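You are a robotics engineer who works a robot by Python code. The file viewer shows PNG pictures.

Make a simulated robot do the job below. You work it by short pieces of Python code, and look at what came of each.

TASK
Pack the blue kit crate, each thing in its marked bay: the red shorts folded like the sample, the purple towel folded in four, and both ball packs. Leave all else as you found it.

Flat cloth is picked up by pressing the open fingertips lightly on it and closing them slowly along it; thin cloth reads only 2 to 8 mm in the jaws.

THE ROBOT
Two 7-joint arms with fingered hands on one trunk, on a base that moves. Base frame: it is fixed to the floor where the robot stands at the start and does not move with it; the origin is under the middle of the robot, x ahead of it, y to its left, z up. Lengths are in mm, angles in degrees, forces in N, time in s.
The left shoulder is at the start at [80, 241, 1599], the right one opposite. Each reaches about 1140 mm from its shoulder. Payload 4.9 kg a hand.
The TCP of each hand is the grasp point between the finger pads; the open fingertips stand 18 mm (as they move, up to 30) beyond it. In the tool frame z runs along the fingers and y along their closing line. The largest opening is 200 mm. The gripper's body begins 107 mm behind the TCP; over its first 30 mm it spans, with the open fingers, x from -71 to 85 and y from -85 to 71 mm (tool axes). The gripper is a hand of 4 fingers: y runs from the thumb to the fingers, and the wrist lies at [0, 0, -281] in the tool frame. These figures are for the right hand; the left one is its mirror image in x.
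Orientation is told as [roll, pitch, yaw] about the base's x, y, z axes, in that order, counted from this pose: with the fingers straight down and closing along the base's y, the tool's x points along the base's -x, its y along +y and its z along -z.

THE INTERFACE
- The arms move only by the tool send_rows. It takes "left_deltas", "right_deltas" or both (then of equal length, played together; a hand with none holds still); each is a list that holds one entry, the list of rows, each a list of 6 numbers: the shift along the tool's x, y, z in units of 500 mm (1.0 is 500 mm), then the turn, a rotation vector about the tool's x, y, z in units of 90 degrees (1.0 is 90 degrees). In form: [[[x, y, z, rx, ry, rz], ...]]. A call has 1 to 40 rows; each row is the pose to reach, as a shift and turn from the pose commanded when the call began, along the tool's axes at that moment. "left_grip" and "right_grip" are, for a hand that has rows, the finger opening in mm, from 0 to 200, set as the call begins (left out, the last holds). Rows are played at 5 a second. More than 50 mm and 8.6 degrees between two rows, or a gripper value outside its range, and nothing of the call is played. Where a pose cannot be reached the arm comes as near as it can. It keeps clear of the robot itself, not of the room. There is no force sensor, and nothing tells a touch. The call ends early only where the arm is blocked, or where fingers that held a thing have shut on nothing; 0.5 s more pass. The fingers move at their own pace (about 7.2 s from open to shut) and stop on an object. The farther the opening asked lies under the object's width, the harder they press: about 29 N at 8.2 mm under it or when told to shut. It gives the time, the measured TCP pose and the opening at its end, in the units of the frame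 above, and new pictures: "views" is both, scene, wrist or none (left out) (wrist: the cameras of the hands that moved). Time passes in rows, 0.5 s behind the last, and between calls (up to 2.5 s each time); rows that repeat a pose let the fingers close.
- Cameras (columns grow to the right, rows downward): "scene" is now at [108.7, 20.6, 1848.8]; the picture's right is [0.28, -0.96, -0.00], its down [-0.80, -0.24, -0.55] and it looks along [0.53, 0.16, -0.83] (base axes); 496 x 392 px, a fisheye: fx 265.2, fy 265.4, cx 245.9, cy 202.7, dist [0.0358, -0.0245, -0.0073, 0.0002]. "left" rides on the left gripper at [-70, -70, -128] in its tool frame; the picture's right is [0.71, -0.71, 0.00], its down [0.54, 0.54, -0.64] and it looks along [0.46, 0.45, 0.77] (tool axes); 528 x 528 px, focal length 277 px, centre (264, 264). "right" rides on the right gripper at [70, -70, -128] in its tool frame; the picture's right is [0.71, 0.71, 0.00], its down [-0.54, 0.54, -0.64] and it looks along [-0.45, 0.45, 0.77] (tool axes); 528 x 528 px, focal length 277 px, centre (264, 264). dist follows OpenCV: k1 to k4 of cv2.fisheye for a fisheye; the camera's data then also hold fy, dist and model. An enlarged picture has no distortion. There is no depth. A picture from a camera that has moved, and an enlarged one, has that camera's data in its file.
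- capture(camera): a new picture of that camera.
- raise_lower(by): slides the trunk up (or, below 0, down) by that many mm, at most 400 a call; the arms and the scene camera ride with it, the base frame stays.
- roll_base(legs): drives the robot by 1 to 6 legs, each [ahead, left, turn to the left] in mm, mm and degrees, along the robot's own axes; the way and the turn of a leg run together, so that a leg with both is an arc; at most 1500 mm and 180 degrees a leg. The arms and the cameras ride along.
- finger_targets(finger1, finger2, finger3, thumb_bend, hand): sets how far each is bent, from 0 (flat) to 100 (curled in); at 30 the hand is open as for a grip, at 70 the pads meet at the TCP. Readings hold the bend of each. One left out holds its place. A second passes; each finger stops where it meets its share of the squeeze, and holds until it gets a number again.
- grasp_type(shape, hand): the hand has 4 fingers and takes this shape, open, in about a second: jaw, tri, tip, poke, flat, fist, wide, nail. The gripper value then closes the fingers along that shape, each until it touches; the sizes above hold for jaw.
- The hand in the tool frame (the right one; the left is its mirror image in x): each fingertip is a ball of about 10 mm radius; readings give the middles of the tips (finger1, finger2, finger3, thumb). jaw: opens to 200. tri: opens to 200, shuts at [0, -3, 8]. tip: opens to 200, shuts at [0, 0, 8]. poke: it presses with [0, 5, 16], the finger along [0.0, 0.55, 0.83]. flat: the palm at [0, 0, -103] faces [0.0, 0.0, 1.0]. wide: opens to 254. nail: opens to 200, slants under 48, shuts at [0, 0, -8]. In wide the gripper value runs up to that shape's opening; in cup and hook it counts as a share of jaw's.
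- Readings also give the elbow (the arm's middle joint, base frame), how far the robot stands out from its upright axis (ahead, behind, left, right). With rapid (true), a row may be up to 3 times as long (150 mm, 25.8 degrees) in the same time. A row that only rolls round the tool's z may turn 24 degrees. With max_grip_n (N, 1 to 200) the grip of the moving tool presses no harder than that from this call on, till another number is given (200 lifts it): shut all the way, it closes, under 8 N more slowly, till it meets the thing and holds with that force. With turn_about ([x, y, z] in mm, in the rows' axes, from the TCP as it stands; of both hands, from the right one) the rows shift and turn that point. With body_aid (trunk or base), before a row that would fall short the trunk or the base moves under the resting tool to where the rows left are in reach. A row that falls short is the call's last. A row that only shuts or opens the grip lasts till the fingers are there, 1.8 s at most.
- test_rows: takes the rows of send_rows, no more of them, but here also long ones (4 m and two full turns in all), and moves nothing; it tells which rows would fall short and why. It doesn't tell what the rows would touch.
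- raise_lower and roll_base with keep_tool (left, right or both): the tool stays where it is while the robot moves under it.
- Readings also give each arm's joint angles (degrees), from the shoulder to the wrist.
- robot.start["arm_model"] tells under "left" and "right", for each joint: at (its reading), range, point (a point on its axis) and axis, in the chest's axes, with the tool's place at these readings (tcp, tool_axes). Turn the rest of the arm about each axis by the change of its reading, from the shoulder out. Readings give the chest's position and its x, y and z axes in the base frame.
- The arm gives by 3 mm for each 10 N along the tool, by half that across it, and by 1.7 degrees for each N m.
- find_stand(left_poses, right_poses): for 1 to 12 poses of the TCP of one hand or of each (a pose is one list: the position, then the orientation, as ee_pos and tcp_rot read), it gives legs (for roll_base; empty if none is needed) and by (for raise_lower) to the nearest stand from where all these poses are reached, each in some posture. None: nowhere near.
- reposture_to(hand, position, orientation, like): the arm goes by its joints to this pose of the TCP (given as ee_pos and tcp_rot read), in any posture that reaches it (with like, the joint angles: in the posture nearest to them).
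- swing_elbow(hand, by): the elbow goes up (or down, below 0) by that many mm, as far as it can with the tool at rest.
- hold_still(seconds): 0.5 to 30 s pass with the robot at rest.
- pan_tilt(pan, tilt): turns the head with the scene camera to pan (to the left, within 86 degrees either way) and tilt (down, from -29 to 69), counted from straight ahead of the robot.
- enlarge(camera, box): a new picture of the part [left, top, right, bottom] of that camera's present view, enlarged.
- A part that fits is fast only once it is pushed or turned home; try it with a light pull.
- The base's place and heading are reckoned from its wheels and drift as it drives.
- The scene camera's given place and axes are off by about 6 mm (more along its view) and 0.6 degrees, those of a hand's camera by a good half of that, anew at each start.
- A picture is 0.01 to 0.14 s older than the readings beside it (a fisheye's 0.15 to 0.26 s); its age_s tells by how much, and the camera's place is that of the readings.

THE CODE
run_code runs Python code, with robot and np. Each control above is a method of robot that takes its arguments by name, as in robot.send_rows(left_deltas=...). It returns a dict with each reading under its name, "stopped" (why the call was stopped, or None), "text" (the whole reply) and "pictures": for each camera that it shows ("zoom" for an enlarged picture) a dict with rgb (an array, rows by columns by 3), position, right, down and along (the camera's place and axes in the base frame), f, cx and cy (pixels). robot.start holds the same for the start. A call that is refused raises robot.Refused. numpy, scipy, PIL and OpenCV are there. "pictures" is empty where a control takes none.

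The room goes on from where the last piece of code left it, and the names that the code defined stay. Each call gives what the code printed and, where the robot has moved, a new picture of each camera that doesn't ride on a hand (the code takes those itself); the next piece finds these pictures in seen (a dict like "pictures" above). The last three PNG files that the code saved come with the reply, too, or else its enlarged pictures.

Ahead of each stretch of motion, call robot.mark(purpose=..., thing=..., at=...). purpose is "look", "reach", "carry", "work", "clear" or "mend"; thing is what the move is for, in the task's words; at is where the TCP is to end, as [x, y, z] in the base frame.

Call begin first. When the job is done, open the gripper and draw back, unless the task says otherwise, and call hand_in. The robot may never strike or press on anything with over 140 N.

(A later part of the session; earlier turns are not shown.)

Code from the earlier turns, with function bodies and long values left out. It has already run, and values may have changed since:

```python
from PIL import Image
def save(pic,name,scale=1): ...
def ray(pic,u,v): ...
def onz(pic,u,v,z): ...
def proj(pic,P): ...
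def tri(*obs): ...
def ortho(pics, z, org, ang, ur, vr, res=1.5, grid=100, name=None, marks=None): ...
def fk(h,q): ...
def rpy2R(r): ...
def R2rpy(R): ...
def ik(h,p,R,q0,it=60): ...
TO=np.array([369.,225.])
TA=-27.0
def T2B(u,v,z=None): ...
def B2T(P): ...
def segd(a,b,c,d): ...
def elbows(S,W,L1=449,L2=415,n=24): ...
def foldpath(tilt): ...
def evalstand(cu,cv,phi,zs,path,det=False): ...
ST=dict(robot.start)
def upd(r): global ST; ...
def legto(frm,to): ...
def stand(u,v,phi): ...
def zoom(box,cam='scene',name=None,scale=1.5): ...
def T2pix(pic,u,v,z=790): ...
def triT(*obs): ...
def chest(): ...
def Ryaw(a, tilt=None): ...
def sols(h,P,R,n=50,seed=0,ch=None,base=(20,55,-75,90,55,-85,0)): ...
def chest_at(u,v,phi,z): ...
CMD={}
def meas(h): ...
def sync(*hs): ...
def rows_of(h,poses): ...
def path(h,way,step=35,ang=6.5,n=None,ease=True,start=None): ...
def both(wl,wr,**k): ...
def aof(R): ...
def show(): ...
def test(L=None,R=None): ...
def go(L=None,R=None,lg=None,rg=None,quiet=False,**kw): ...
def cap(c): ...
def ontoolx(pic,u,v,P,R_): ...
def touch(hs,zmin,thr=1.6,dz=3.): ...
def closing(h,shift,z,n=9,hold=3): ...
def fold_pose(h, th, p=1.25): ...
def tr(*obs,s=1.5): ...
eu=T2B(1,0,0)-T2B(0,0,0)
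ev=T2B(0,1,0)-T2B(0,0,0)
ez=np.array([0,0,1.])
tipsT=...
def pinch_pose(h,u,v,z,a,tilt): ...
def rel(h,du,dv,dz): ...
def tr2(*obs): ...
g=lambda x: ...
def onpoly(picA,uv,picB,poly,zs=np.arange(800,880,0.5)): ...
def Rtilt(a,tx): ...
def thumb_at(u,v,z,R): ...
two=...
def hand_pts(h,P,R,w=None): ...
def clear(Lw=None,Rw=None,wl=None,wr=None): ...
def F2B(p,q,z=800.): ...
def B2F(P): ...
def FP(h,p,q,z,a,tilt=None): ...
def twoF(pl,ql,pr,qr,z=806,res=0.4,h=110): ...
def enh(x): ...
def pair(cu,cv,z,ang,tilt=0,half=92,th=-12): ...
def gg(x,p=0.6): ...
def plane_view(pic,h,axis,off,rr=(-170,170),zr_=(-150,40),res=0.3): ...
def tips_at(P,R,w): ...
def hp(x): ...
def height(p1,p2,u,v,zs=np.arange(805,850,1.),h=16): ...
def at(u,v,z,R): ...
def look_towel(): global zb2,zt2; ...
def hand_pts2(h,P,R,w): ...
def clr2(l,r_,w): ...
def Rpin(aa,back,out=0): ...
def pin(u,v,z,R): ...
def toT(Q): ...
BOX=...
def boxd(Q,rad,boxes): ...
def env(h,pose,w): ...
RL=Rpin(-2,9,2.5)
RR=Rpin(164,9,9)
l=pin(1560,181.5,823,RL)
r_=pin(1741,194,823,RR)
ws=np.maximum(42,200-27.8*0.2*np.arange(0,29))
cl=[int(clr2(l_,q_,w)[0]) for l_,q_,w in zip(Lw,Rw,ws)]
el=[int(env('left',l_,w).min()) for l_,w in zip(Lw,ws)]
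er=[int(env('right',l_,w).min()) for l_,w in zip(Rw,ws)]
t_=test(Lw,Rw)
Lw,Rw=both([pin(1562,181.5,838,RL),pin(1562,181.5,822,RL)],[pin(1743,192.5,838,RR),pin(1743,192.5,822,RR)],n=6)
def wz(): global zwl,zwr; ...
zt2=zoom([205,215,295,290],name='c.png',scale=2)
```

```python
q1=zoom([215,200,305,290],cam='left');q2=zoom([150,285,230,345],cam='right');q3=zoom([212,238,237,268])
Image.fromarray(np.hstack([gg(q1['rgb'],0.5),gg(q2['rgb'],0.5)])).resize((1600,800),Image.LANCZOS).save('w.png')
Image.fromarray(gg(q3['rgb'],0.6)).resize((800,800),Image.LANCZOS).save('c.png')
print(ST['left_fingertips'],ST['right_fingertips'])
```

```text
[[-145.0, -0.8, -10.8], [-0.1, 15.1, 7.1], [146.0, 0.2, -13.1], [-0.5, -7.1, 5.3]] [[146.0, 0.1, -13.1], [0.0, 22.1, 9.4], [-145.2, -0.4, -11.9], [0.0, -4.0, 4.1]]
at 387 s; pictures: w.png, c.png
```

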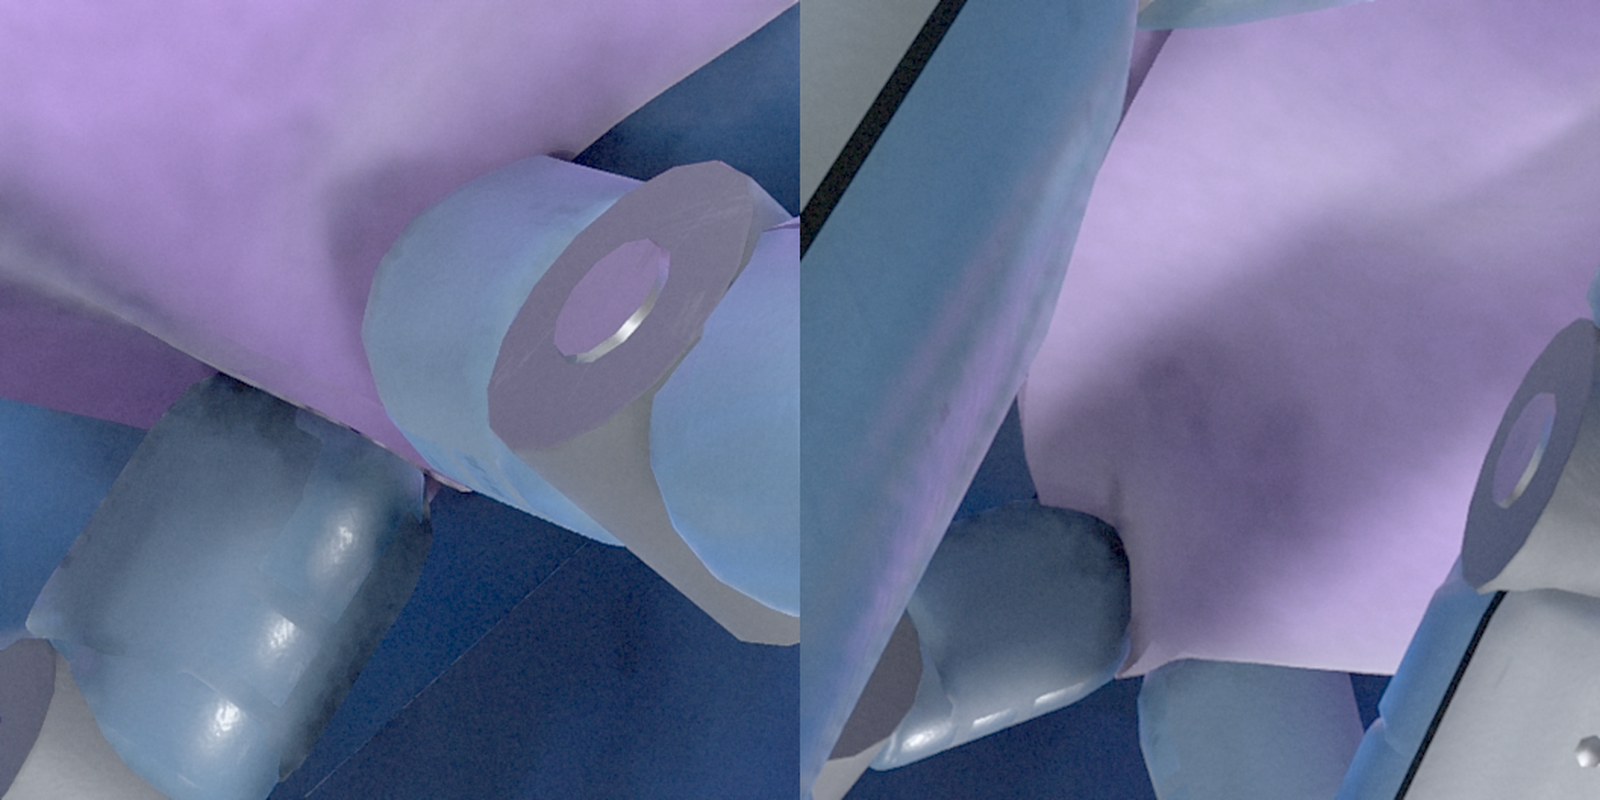

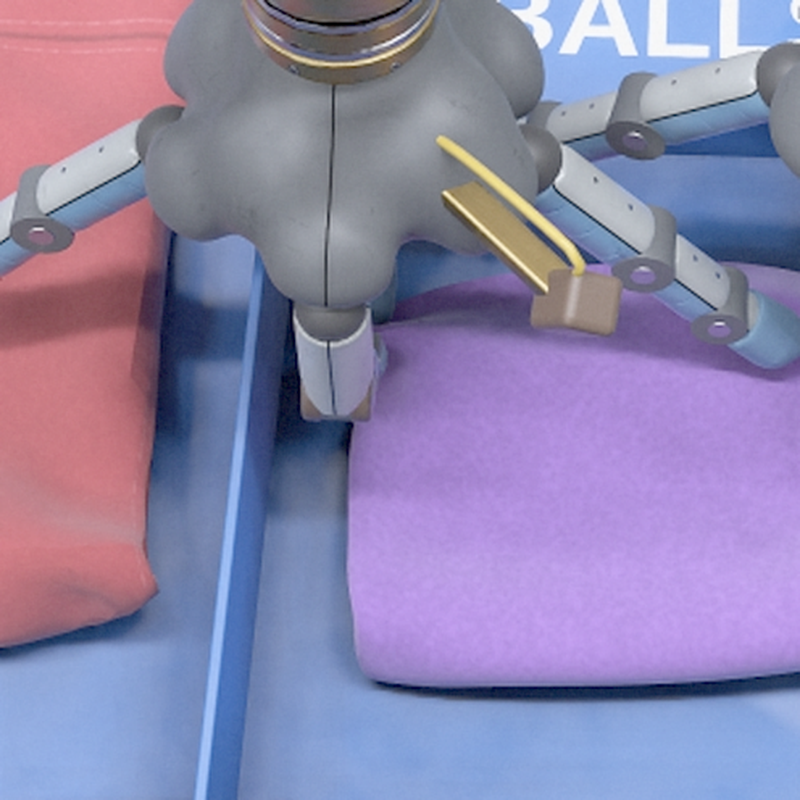

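```python
print('low corner',B2T(onz(zt2,768/2,441/2,810)))
robot.mark(purpose='mend',thing='purple towel: lift the upper half and lay it edge on edge',at=list(rel('right',0,-45,10)[0]))
B0={h:CMD[h] for h in CMD}
def off(h,du,dv,dz,R=None):return (B0[h][0]+du*eu+dv*ev+dz*ez,B0[h][1] if R is None else R)
Lw,Rw=both([off('left',0,0,12),off('left',0,-8,48)],[off('right',0,0,12),off('right',0,-8,48)],n=7)
r=go(Lw,Rw);print(tipsT('left'),tipsT('right'))
def wz():
    global zwl,zwr
    zwl=zoom([110,90,420,400],cam='left');zwr=zoom([110,90,420,400],cam='right')
    Image.fromarray(np.hstack([gg(zwl['rgb'],0.7),gg(zwr['rgb'],0.7)])).resize((1600,800),Image.LANCZOS).save('w.png')
wz();zt2=zoom([205,215,295,290],name='c.png',scale=2)
```

```text
low corner [1780.9  193.2  810. ]
NOTE ["left joints allow a turn about the tool's z of: [240.0, -140.0]", "right joints allow a turn about the tool's z of: [310.0, -70.0]"]
left T [1560.5  174.7  877.1] a -1.6 tilt 9.3 err [-1.9 -0.1 -0.8] w 130.0 q [  40.   53. -108.   94.   57.  -84.   62.] elb [1227.   15. 1268.]
right T [1743.6  186.2  878. ] a 165.5 tilt 12.4 err [-0.9  0.8  0.2] w 132.1 q [  40.   66. -121.   96.   71.  -57.  -99.] elb [2129.   56. 1348.]
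t 388.8 chest z 1548.1
[array([1705.8,  170.5,  881.6]), array([1560.4,  188.1,  866.7]), array([1415.3,  182. ,  896.4]), array([1560.6,  167.2,  872. ])] [array([1884.8,  147.9,  868.5]), array([1736.1,  164.3,  871.8]), array([1607.9,  227.1,  911.8]), array([1743.2,  189.5,  872.9])]
at 389 s; pictures: scene, w.png, c.png
```

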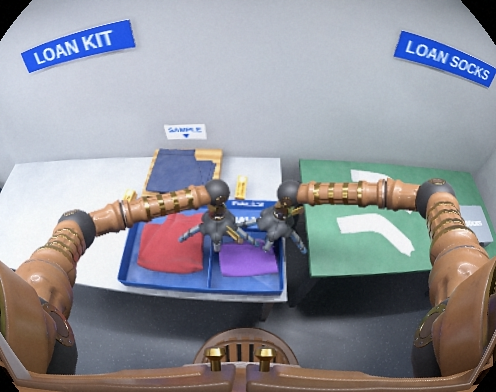

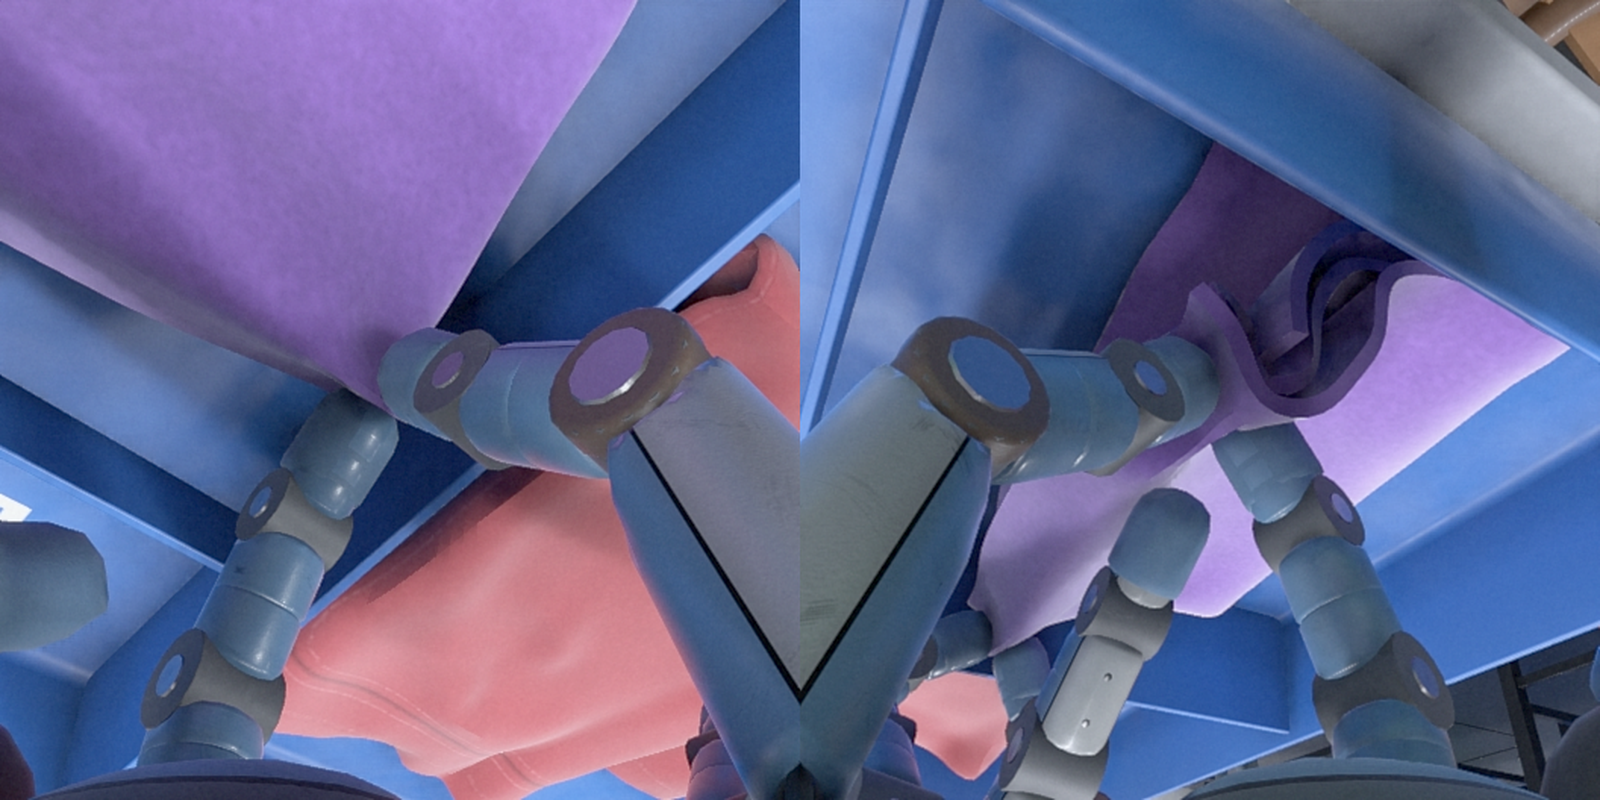

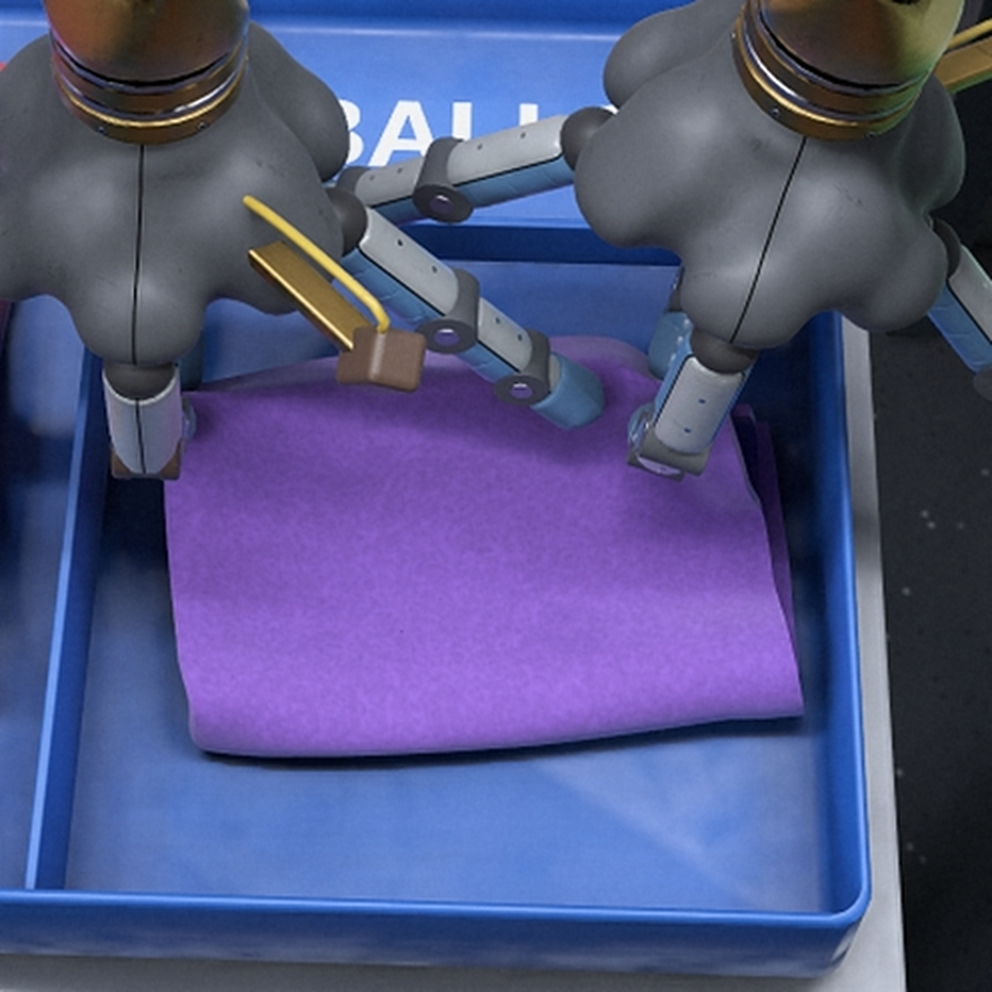

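```python
q1=zoom([250,150,370,270],cam='right');q2=zoom([150,200,270,350],cam='right')
Image.fromarray(np.hstack([gg(q1['rgb'],0.5),gg(q2['rgb'],0.5)])).resize((1700,850),Image.LANCZOS).save('w.png')
ortho([zwr],810,TO,TA,(1520,1820),(40,300),res=0.35,grid=20,name='b.png',marks=tipsT('right')+tipsT('left'));
```

```text
at 389 s; pictures: w.png, b.png
```

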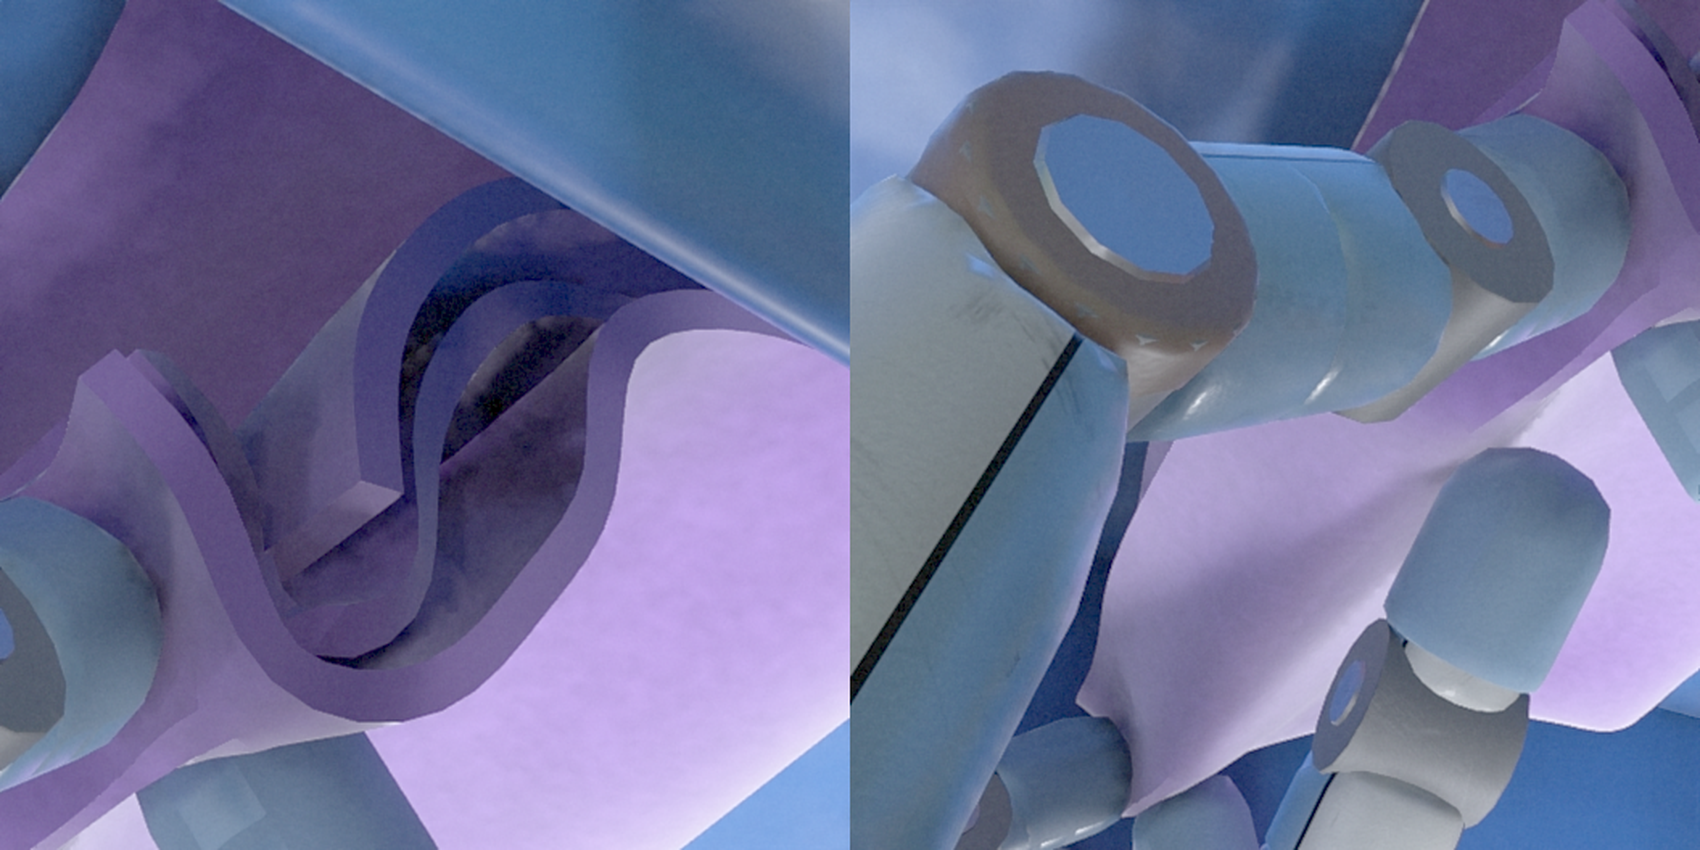

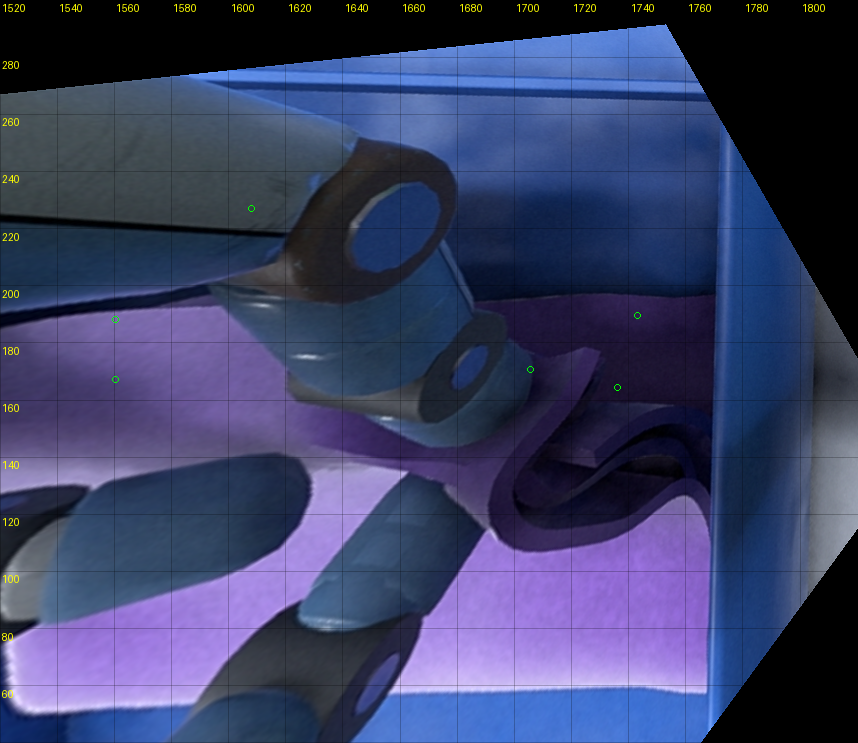

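```python
Lw,Rw=both([off('left',0,-28,72),off('left',0,-58,86)],[off('right',0,-28,72),off('right',0,-58,86)],n=8)
r=go(Lw,Rw);print(tipsT('left'),tipsT('right'))
wz();zt2=zoom([205,215,295,290],name='c.png',scale=2)
ortho([zwr],810,TO,TA,(1520,1820),(0,260),res=0.35,grid=20,name='b.png',marks=tipsT('right')+tipsT('left'));
```

```text
NOTE ["left joints allow a turn about the tool's z of: [250.0, -140.0]", "right joints allow a turn about the tool's z of: [360.0, -90.0]"]
left T [1560.9  124.4  915.9] a -1.6 tilt 9.3 err [-1.4 -0.3  0. ] w 130.0 q [  44.   54. -111.  106.   56.  -88.   68.] elb [1201.   -1. 1273.]
right T [1742.8  135.3  916.2] a 165.5 tilt 12.4 err [-1.7 -0.1  0.4] w 132.1 q [  43.   69. -123.  108.   67.  -59.  -91.] elb [2155.   46. 1365.]
t 391.0 chest z 1549.1
[array([1706.2,  120.2,  920.4]), array([1560.9,  137.9,  905.5]), array([1415.8,  131.7,  935.2]), array([1561.1,  116.9,  910.8])] [array([1884. ,   97. ,  906.7]), array([1735.3,  113.4,  910. ]), array([1607.2,  176.2,  950. ]), array([1742.5,  138.6,  911.1])]
at 391 s; pictures: scene, w.png, c.png, b.png
```

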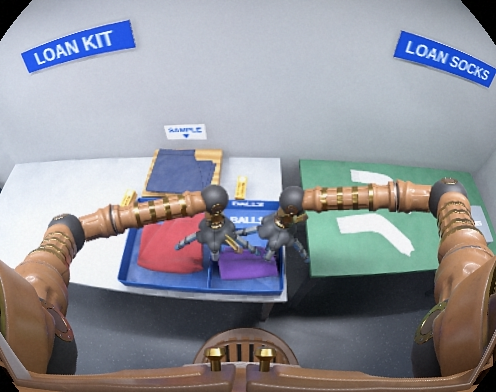

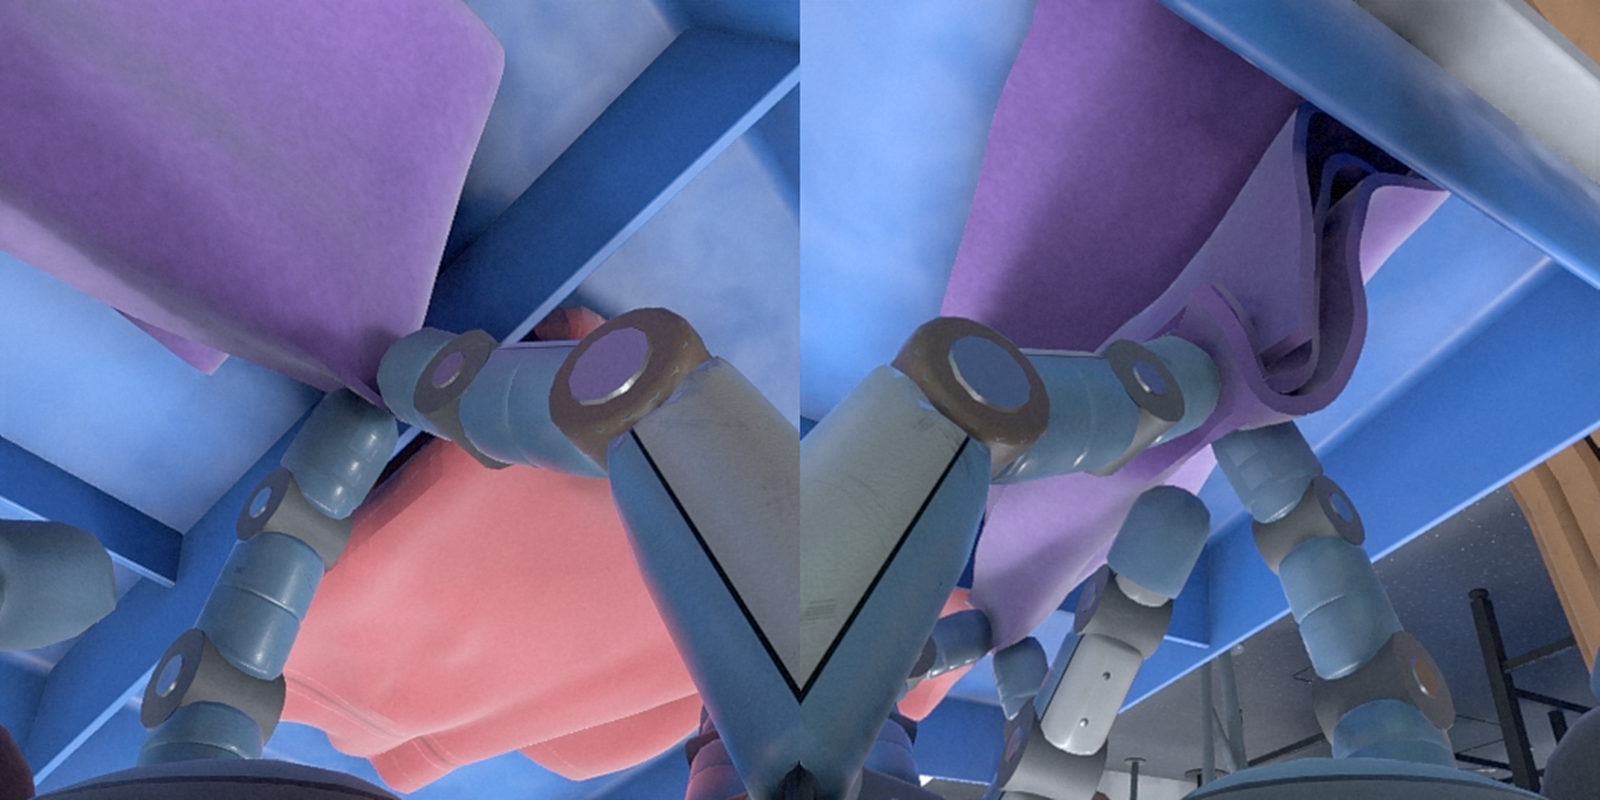

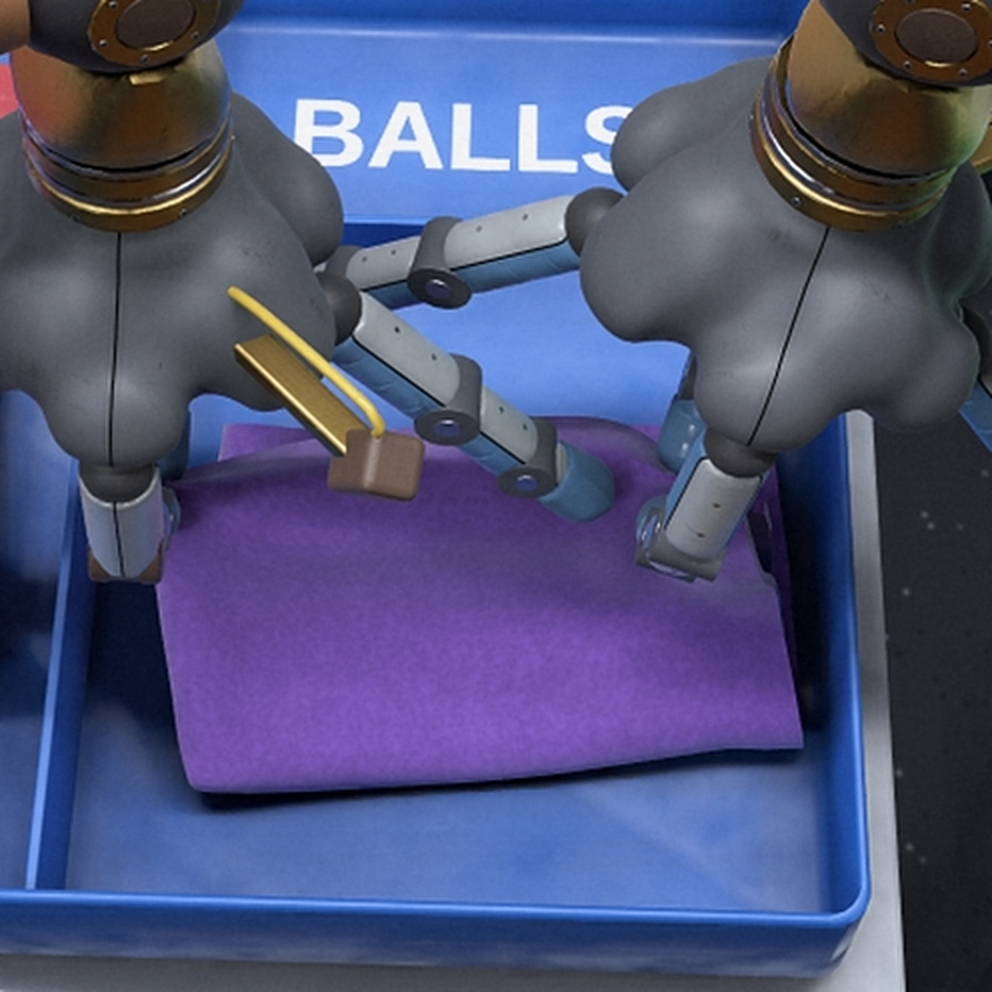

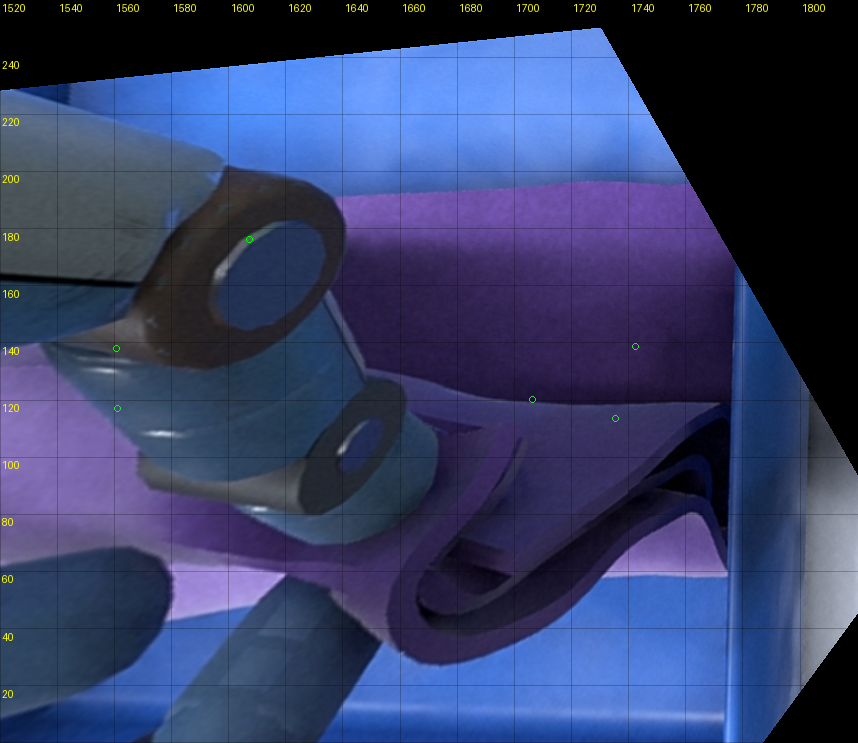

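```python
print('low-left',tr2((zt2,225/2,424/2),(zwl,215*.66,374*.66)),B2T(onz(zwl,215*.66,374*.66,813)))
Lw,Rw=both([off('left',0,-30,70),off('left',0,-14,42),off('left',0,-10,22)],[off('right',0,-28,72),off('right',0,-6,42),off('right',0,0,12),off('right',0,0,3.5)],n=12)
print([int(clr2(l_,q_,8)[0]) for l_,q_ in zip(Lw,Rw)])
```

```text
low-left (array([1574.5,  189.9,  824.4]), [3.7, 3.7]) [1571.   191.6  813. ]
[7, 7, 6, 6, 6, 6, 6, 6, 6, 7, 7, 7]
at 391 s; pictures: none, as the robot has not moved
```

```python
robot.mark(purpose='mend',thing='purple towel: pinch its right corner anew',at=list(B0['right'][0]))
r=go(Lw,Rw)
r=upd(robot.finger_targets(finger2=63,thumb_bend=61,hand='right'));print(ST['right_bend'],tipsT('right'),tipsT('left'))
wz();zt2=zoom([205,215,295,290],name='c.png',scale=2)
ortho([zwr],815,TO,TA,(1620,1820),(80,280),res=0.25,grid=20,name='b.png',marks=tipsT('right')+tipsT('left'));
```

```text
NOTE ["left joints allow a turn about the tool's z of: [240.0, -140.0]", "right joints allow a turn about the tool's z of: [310.0, -70.0]"]
left T [1561.2  172.6  851.9] a -1.6 tilt 9.4 err [-1.2 -0.2  0. ] w 130.3 q [  39.   51. -109.   91.   56.  -82.   61.] elb [1235.   11. 1258.]
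right T [1743.5  193.5  834.9] a 165.5 tilt 12.6 err [-1.1  0.2  1.6] w 132.1 q [  38.   63. -122.   90.   71.  -54. -103.] elb [2110.   54. 1326.]
t 394.0 chest z 1547.8
[0.0, 64.0, 0.0, 61.0] [array([1884.7,  155.4,  824. ]), array([1735.8,  168.2,  830.3]), array([1607.9,  234.6,  867.3]), array([1749.5,  223.2,  821.3])] [array([1705.9,  168.5,  856.4]), array([1560.5,  186.1,  841.5]), array([1415.5,  179.9,  871.2]), array([1560.7,  165.1,  846.8])]
at 395 s; pictures: scene, w.png, c.png, b.png
```

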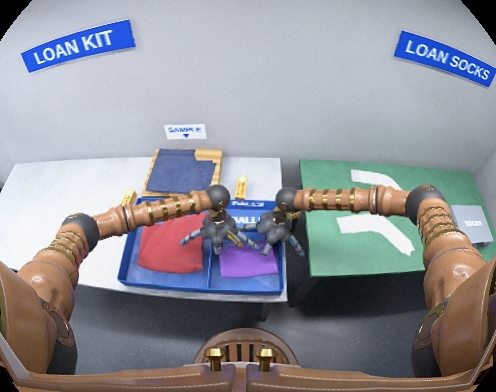

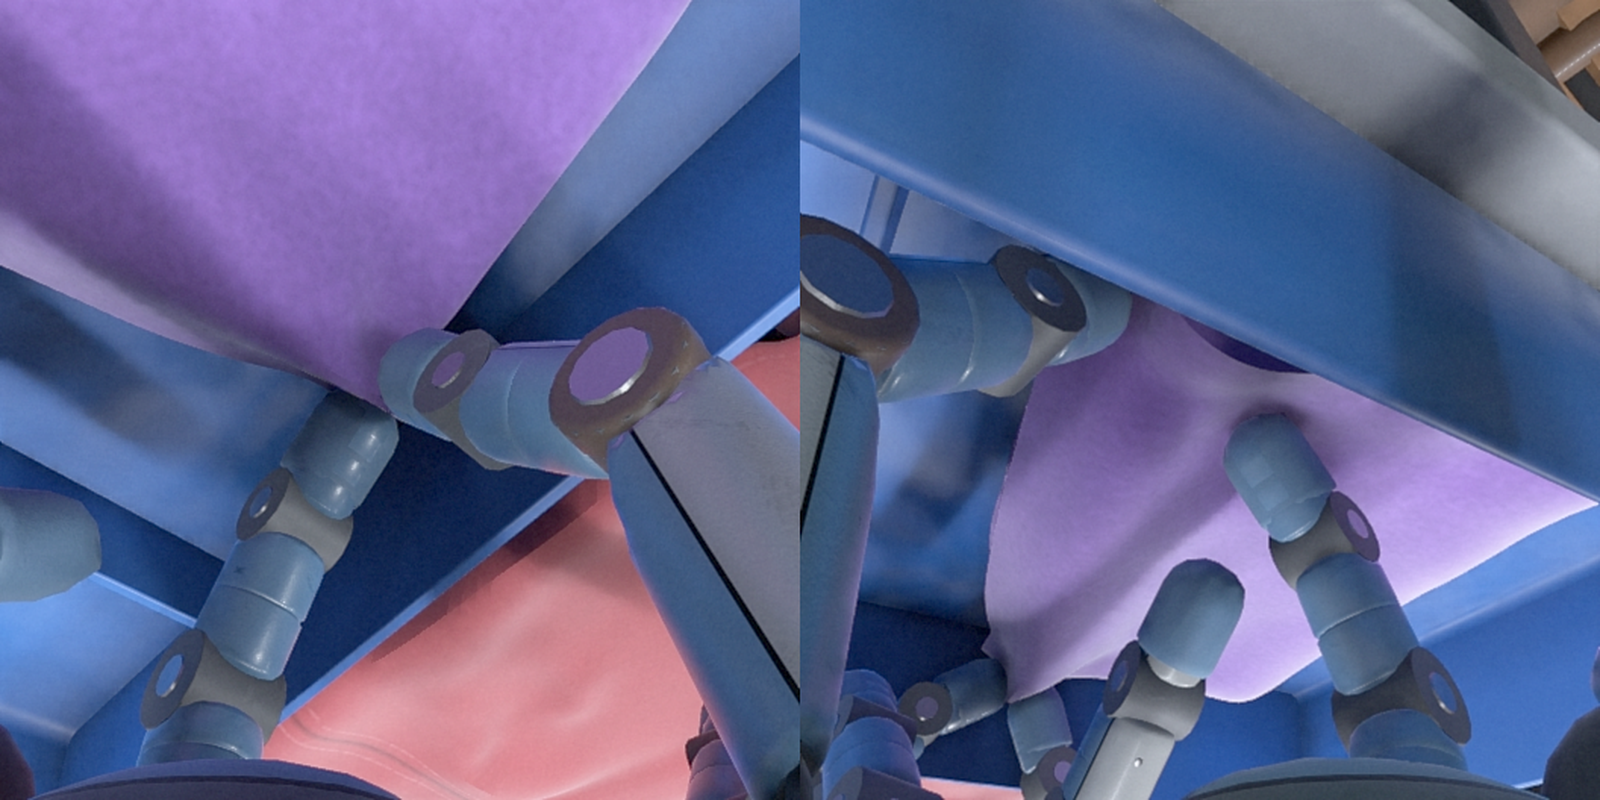

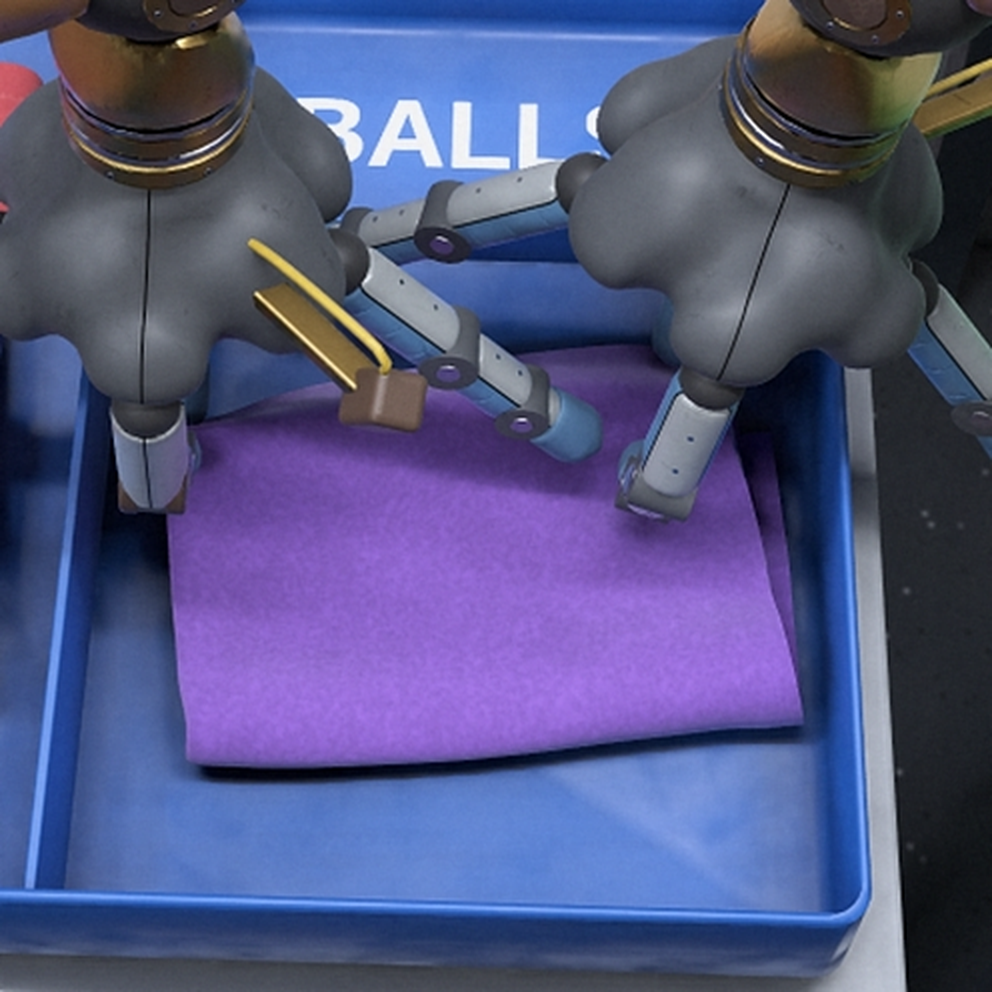

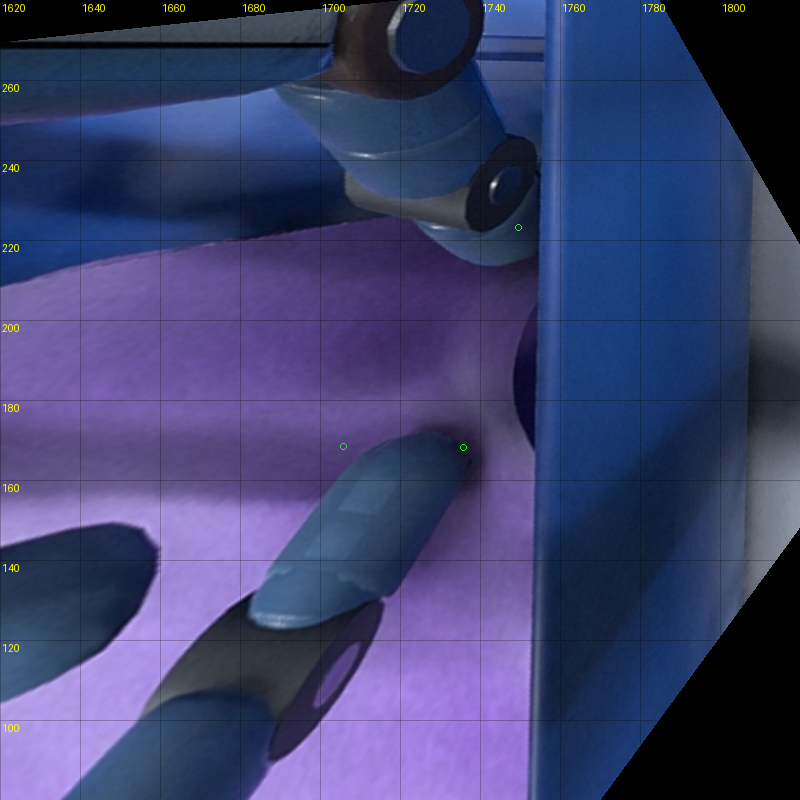

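```python
r=go(R=path('right',[off('right',1,4,17)],n=3))
r=upd(robot.finger_targets(finger2=64,thumb_bend=64,hand='right'));print(ST['right_bend'],ST['right_fingertips'],tipsT('right'),tipsT('left'))
wz();zt2=zoom([240,225,290,275],name='c.png',scale=2)
ortho([zwr],815,TO,TA,(1620,1820),(80,280),res=0.25,grid=20,name='b.png',marks=tipsT('right')+tipsT('left'));
```

```text
NOTE ["right joints allow a turn about the tool's z of: [310.0, -70.0]"]
left T [1560.6  172.6  851.9] a -1.6 tilt 9.4 err [-1.8 -0.1  0. ] w 130.3 q [  39.   52. -109.   91.   56.  -82.   61.] elb [1234.   10. 1258.]
right T [1743.7  198.1  847.6] a 165.5 tilt 12.5 err [-1.8  0.8  0.8] w 136.1 q [  38.   64. -121.   91.   71.  -55. -103.] elb [2114.   56. 1332.]
t 396.0 chest z 1547.6
[0.0, 64.0, 0.0, 64.0] [[146.0, 0.1, -13.1], [-0.4, 24.8, 7.7], [-145.2, -0.4, -11.9], [-0.1, -24.8, 8.1]] [array([1885. ,  159.9,  837.8]), array([1735.9,  173.6,  843.6]), array([1608.2,  239. ,  881.1]), array([1748.4,  221. ,  835.6])] [array([1704.9,  169.8,  857.7]), array([1560.5,  186.1,  841.5]), array([1415.5,  180. ,  871.2]), array([1560.7,  165.1,  846.8])]
at 397 s; pictures: scene, w.png, c.png, b.png
```

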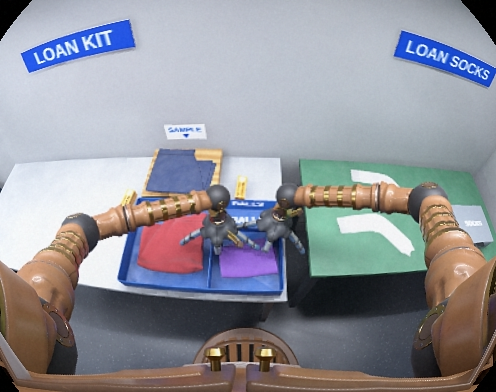

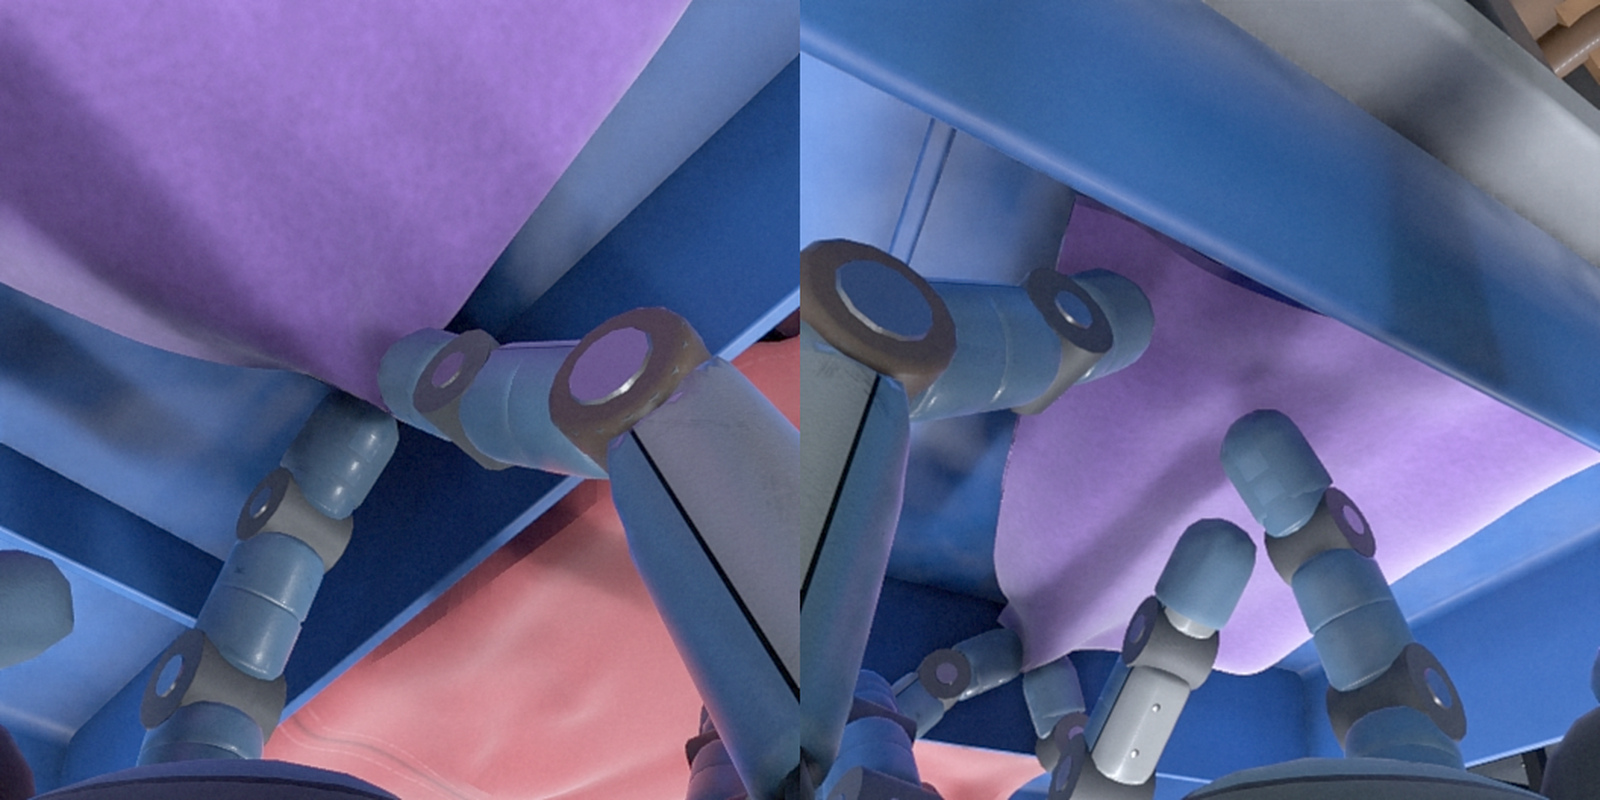

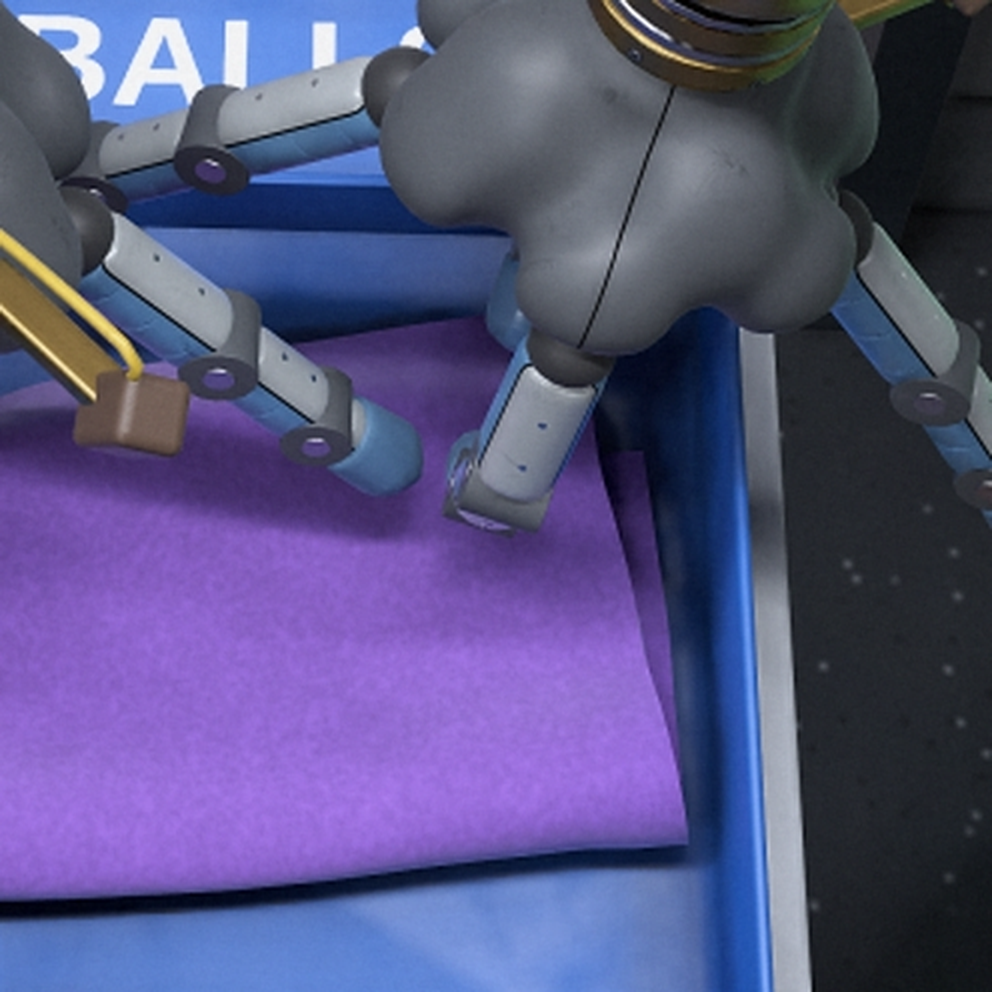

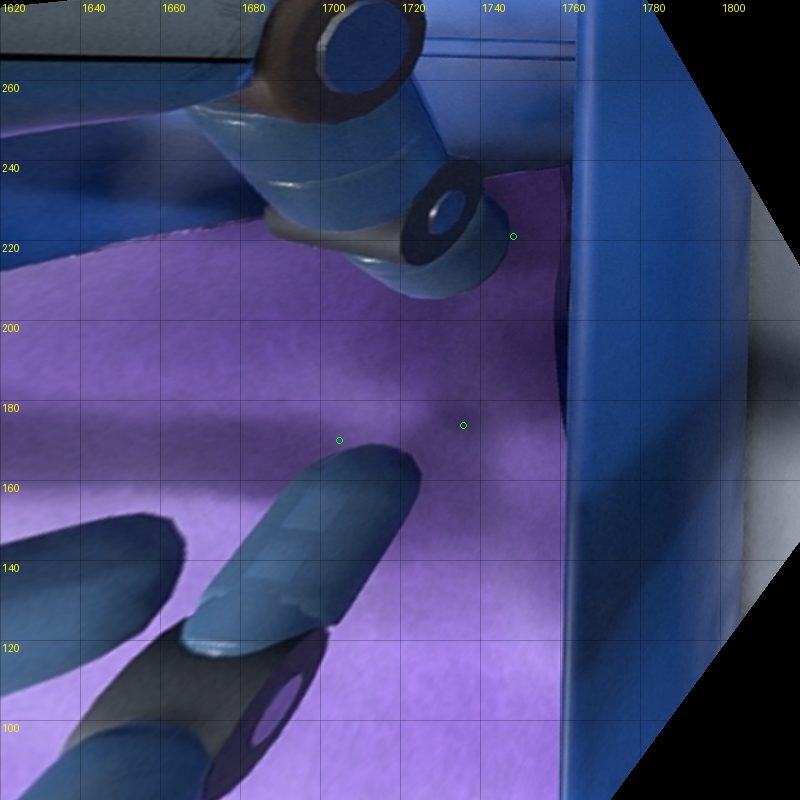

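```python
print('low corner',B2T(onz(zt2,643/2,450/2,810)))
r=go(R=path('right',[off('right',0,13.5,13),off('right',0,13.5,0.5)],n=4));print(tipsT('right'))
r=upd(robot.finger_targets(finger2=76,thumb_bend=76,hand='right'));print(ST['right_bend'],ST['right_fingertips'],tipsT('right'))
Lw,Rw=both([off('left',0,-10,26),off('left',0,-12,44)],[off('right',0,12,12),off('right',0,4,44)],n=6)
r=go(Lw,Rw);print(tipsT('left'),tipsT('right'))
wz();q1=zoom([250,150,370,270],cam='right');Image.fromarray(gg(q1['rgb'],0.5)).resize((850,850),Image.LANCZOS).save('b.png')
zt2=zoom([205,215,295,290],name='c.png',scale=2)
```

```text
low corner [1781.9  199.2  810. ]
NOTE ["right joints allow a turn about the tool's z of: [310.0, -70.0]"]
left T [1560.5  172.4  852. ] a -1.6 tilt 9.3 err [-1.9 -0.3  0.1] w 130.7 q [  39.   52. -109.   91.   56.  -82.   61.] elb [1234.   10. 1259.]
right T [1743.3  207.5  831.8] a 165.5 tilt 12.5 err [-1.2  0.6  1.5] w 134.6 q [  37.   62. -121.   87.   72.  -55. -105.] elb [2104.   56. 1323.]
t 398.1 chest z 1547.7
[array([1884.5,  169.2,  822.3]), array([1735.4,  183. ,  828.1]), array([1607.7,  248.4,  865.6]), array([1747.9,  230.3,  820.1])]
[0.0, 67.0, 0.0, 72.0] [[146.0, 0.1, -13.1], [-0.9, 16.8, 7.9], [-145.2, -0.4, -11.9], [0.3, -5.7, 4.7]] [array([1884.4,  169.3,  822.2]), array([1736.7,  190.8,  826.7]), array([1607.5,  248.5,  865.5]), array([1744. ,  212.4,  826.2])]
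NOTE ["left joints allow a turn about the tool's z of: [240.0, -140.0]", "right joints allow a turn about the tool's z of: [310.0, -70.0]"]
left T [1560.7  171.1  873.3] a -1.6 tilt 9.4 err [-1.7  0.4 -0.6] w 130.7 q [  40.   53. -109.   94.   57.  -84.   62.] elb [1227.   13. 1268.]
right T [1743.3  197.9  873.9] a 165.5 tilt 12.4 err [-1.3  0.5  0.1] w 132.1 q [  39.   66. -120.   94.   72.  -57. -101.] elb [2123.   59. 1347.]
t 401.1 chest z 1548.9
[array([1705.6,  167.5,  879.4]), array([1560.6,  184.5,  862.9]), array([1415.6,  178.4,  892.6]), array([1560.8,  163.6,  868.2])] [array([1884.5,  159.7,  864.4]), array([1738.2,  181.4,  868.3]), array([1607.6,  238.8,  907.7]), array([1744.1,  202.8,  868.4])]
at 401 s; pictures: scene, w.png, b.png, c.png
```

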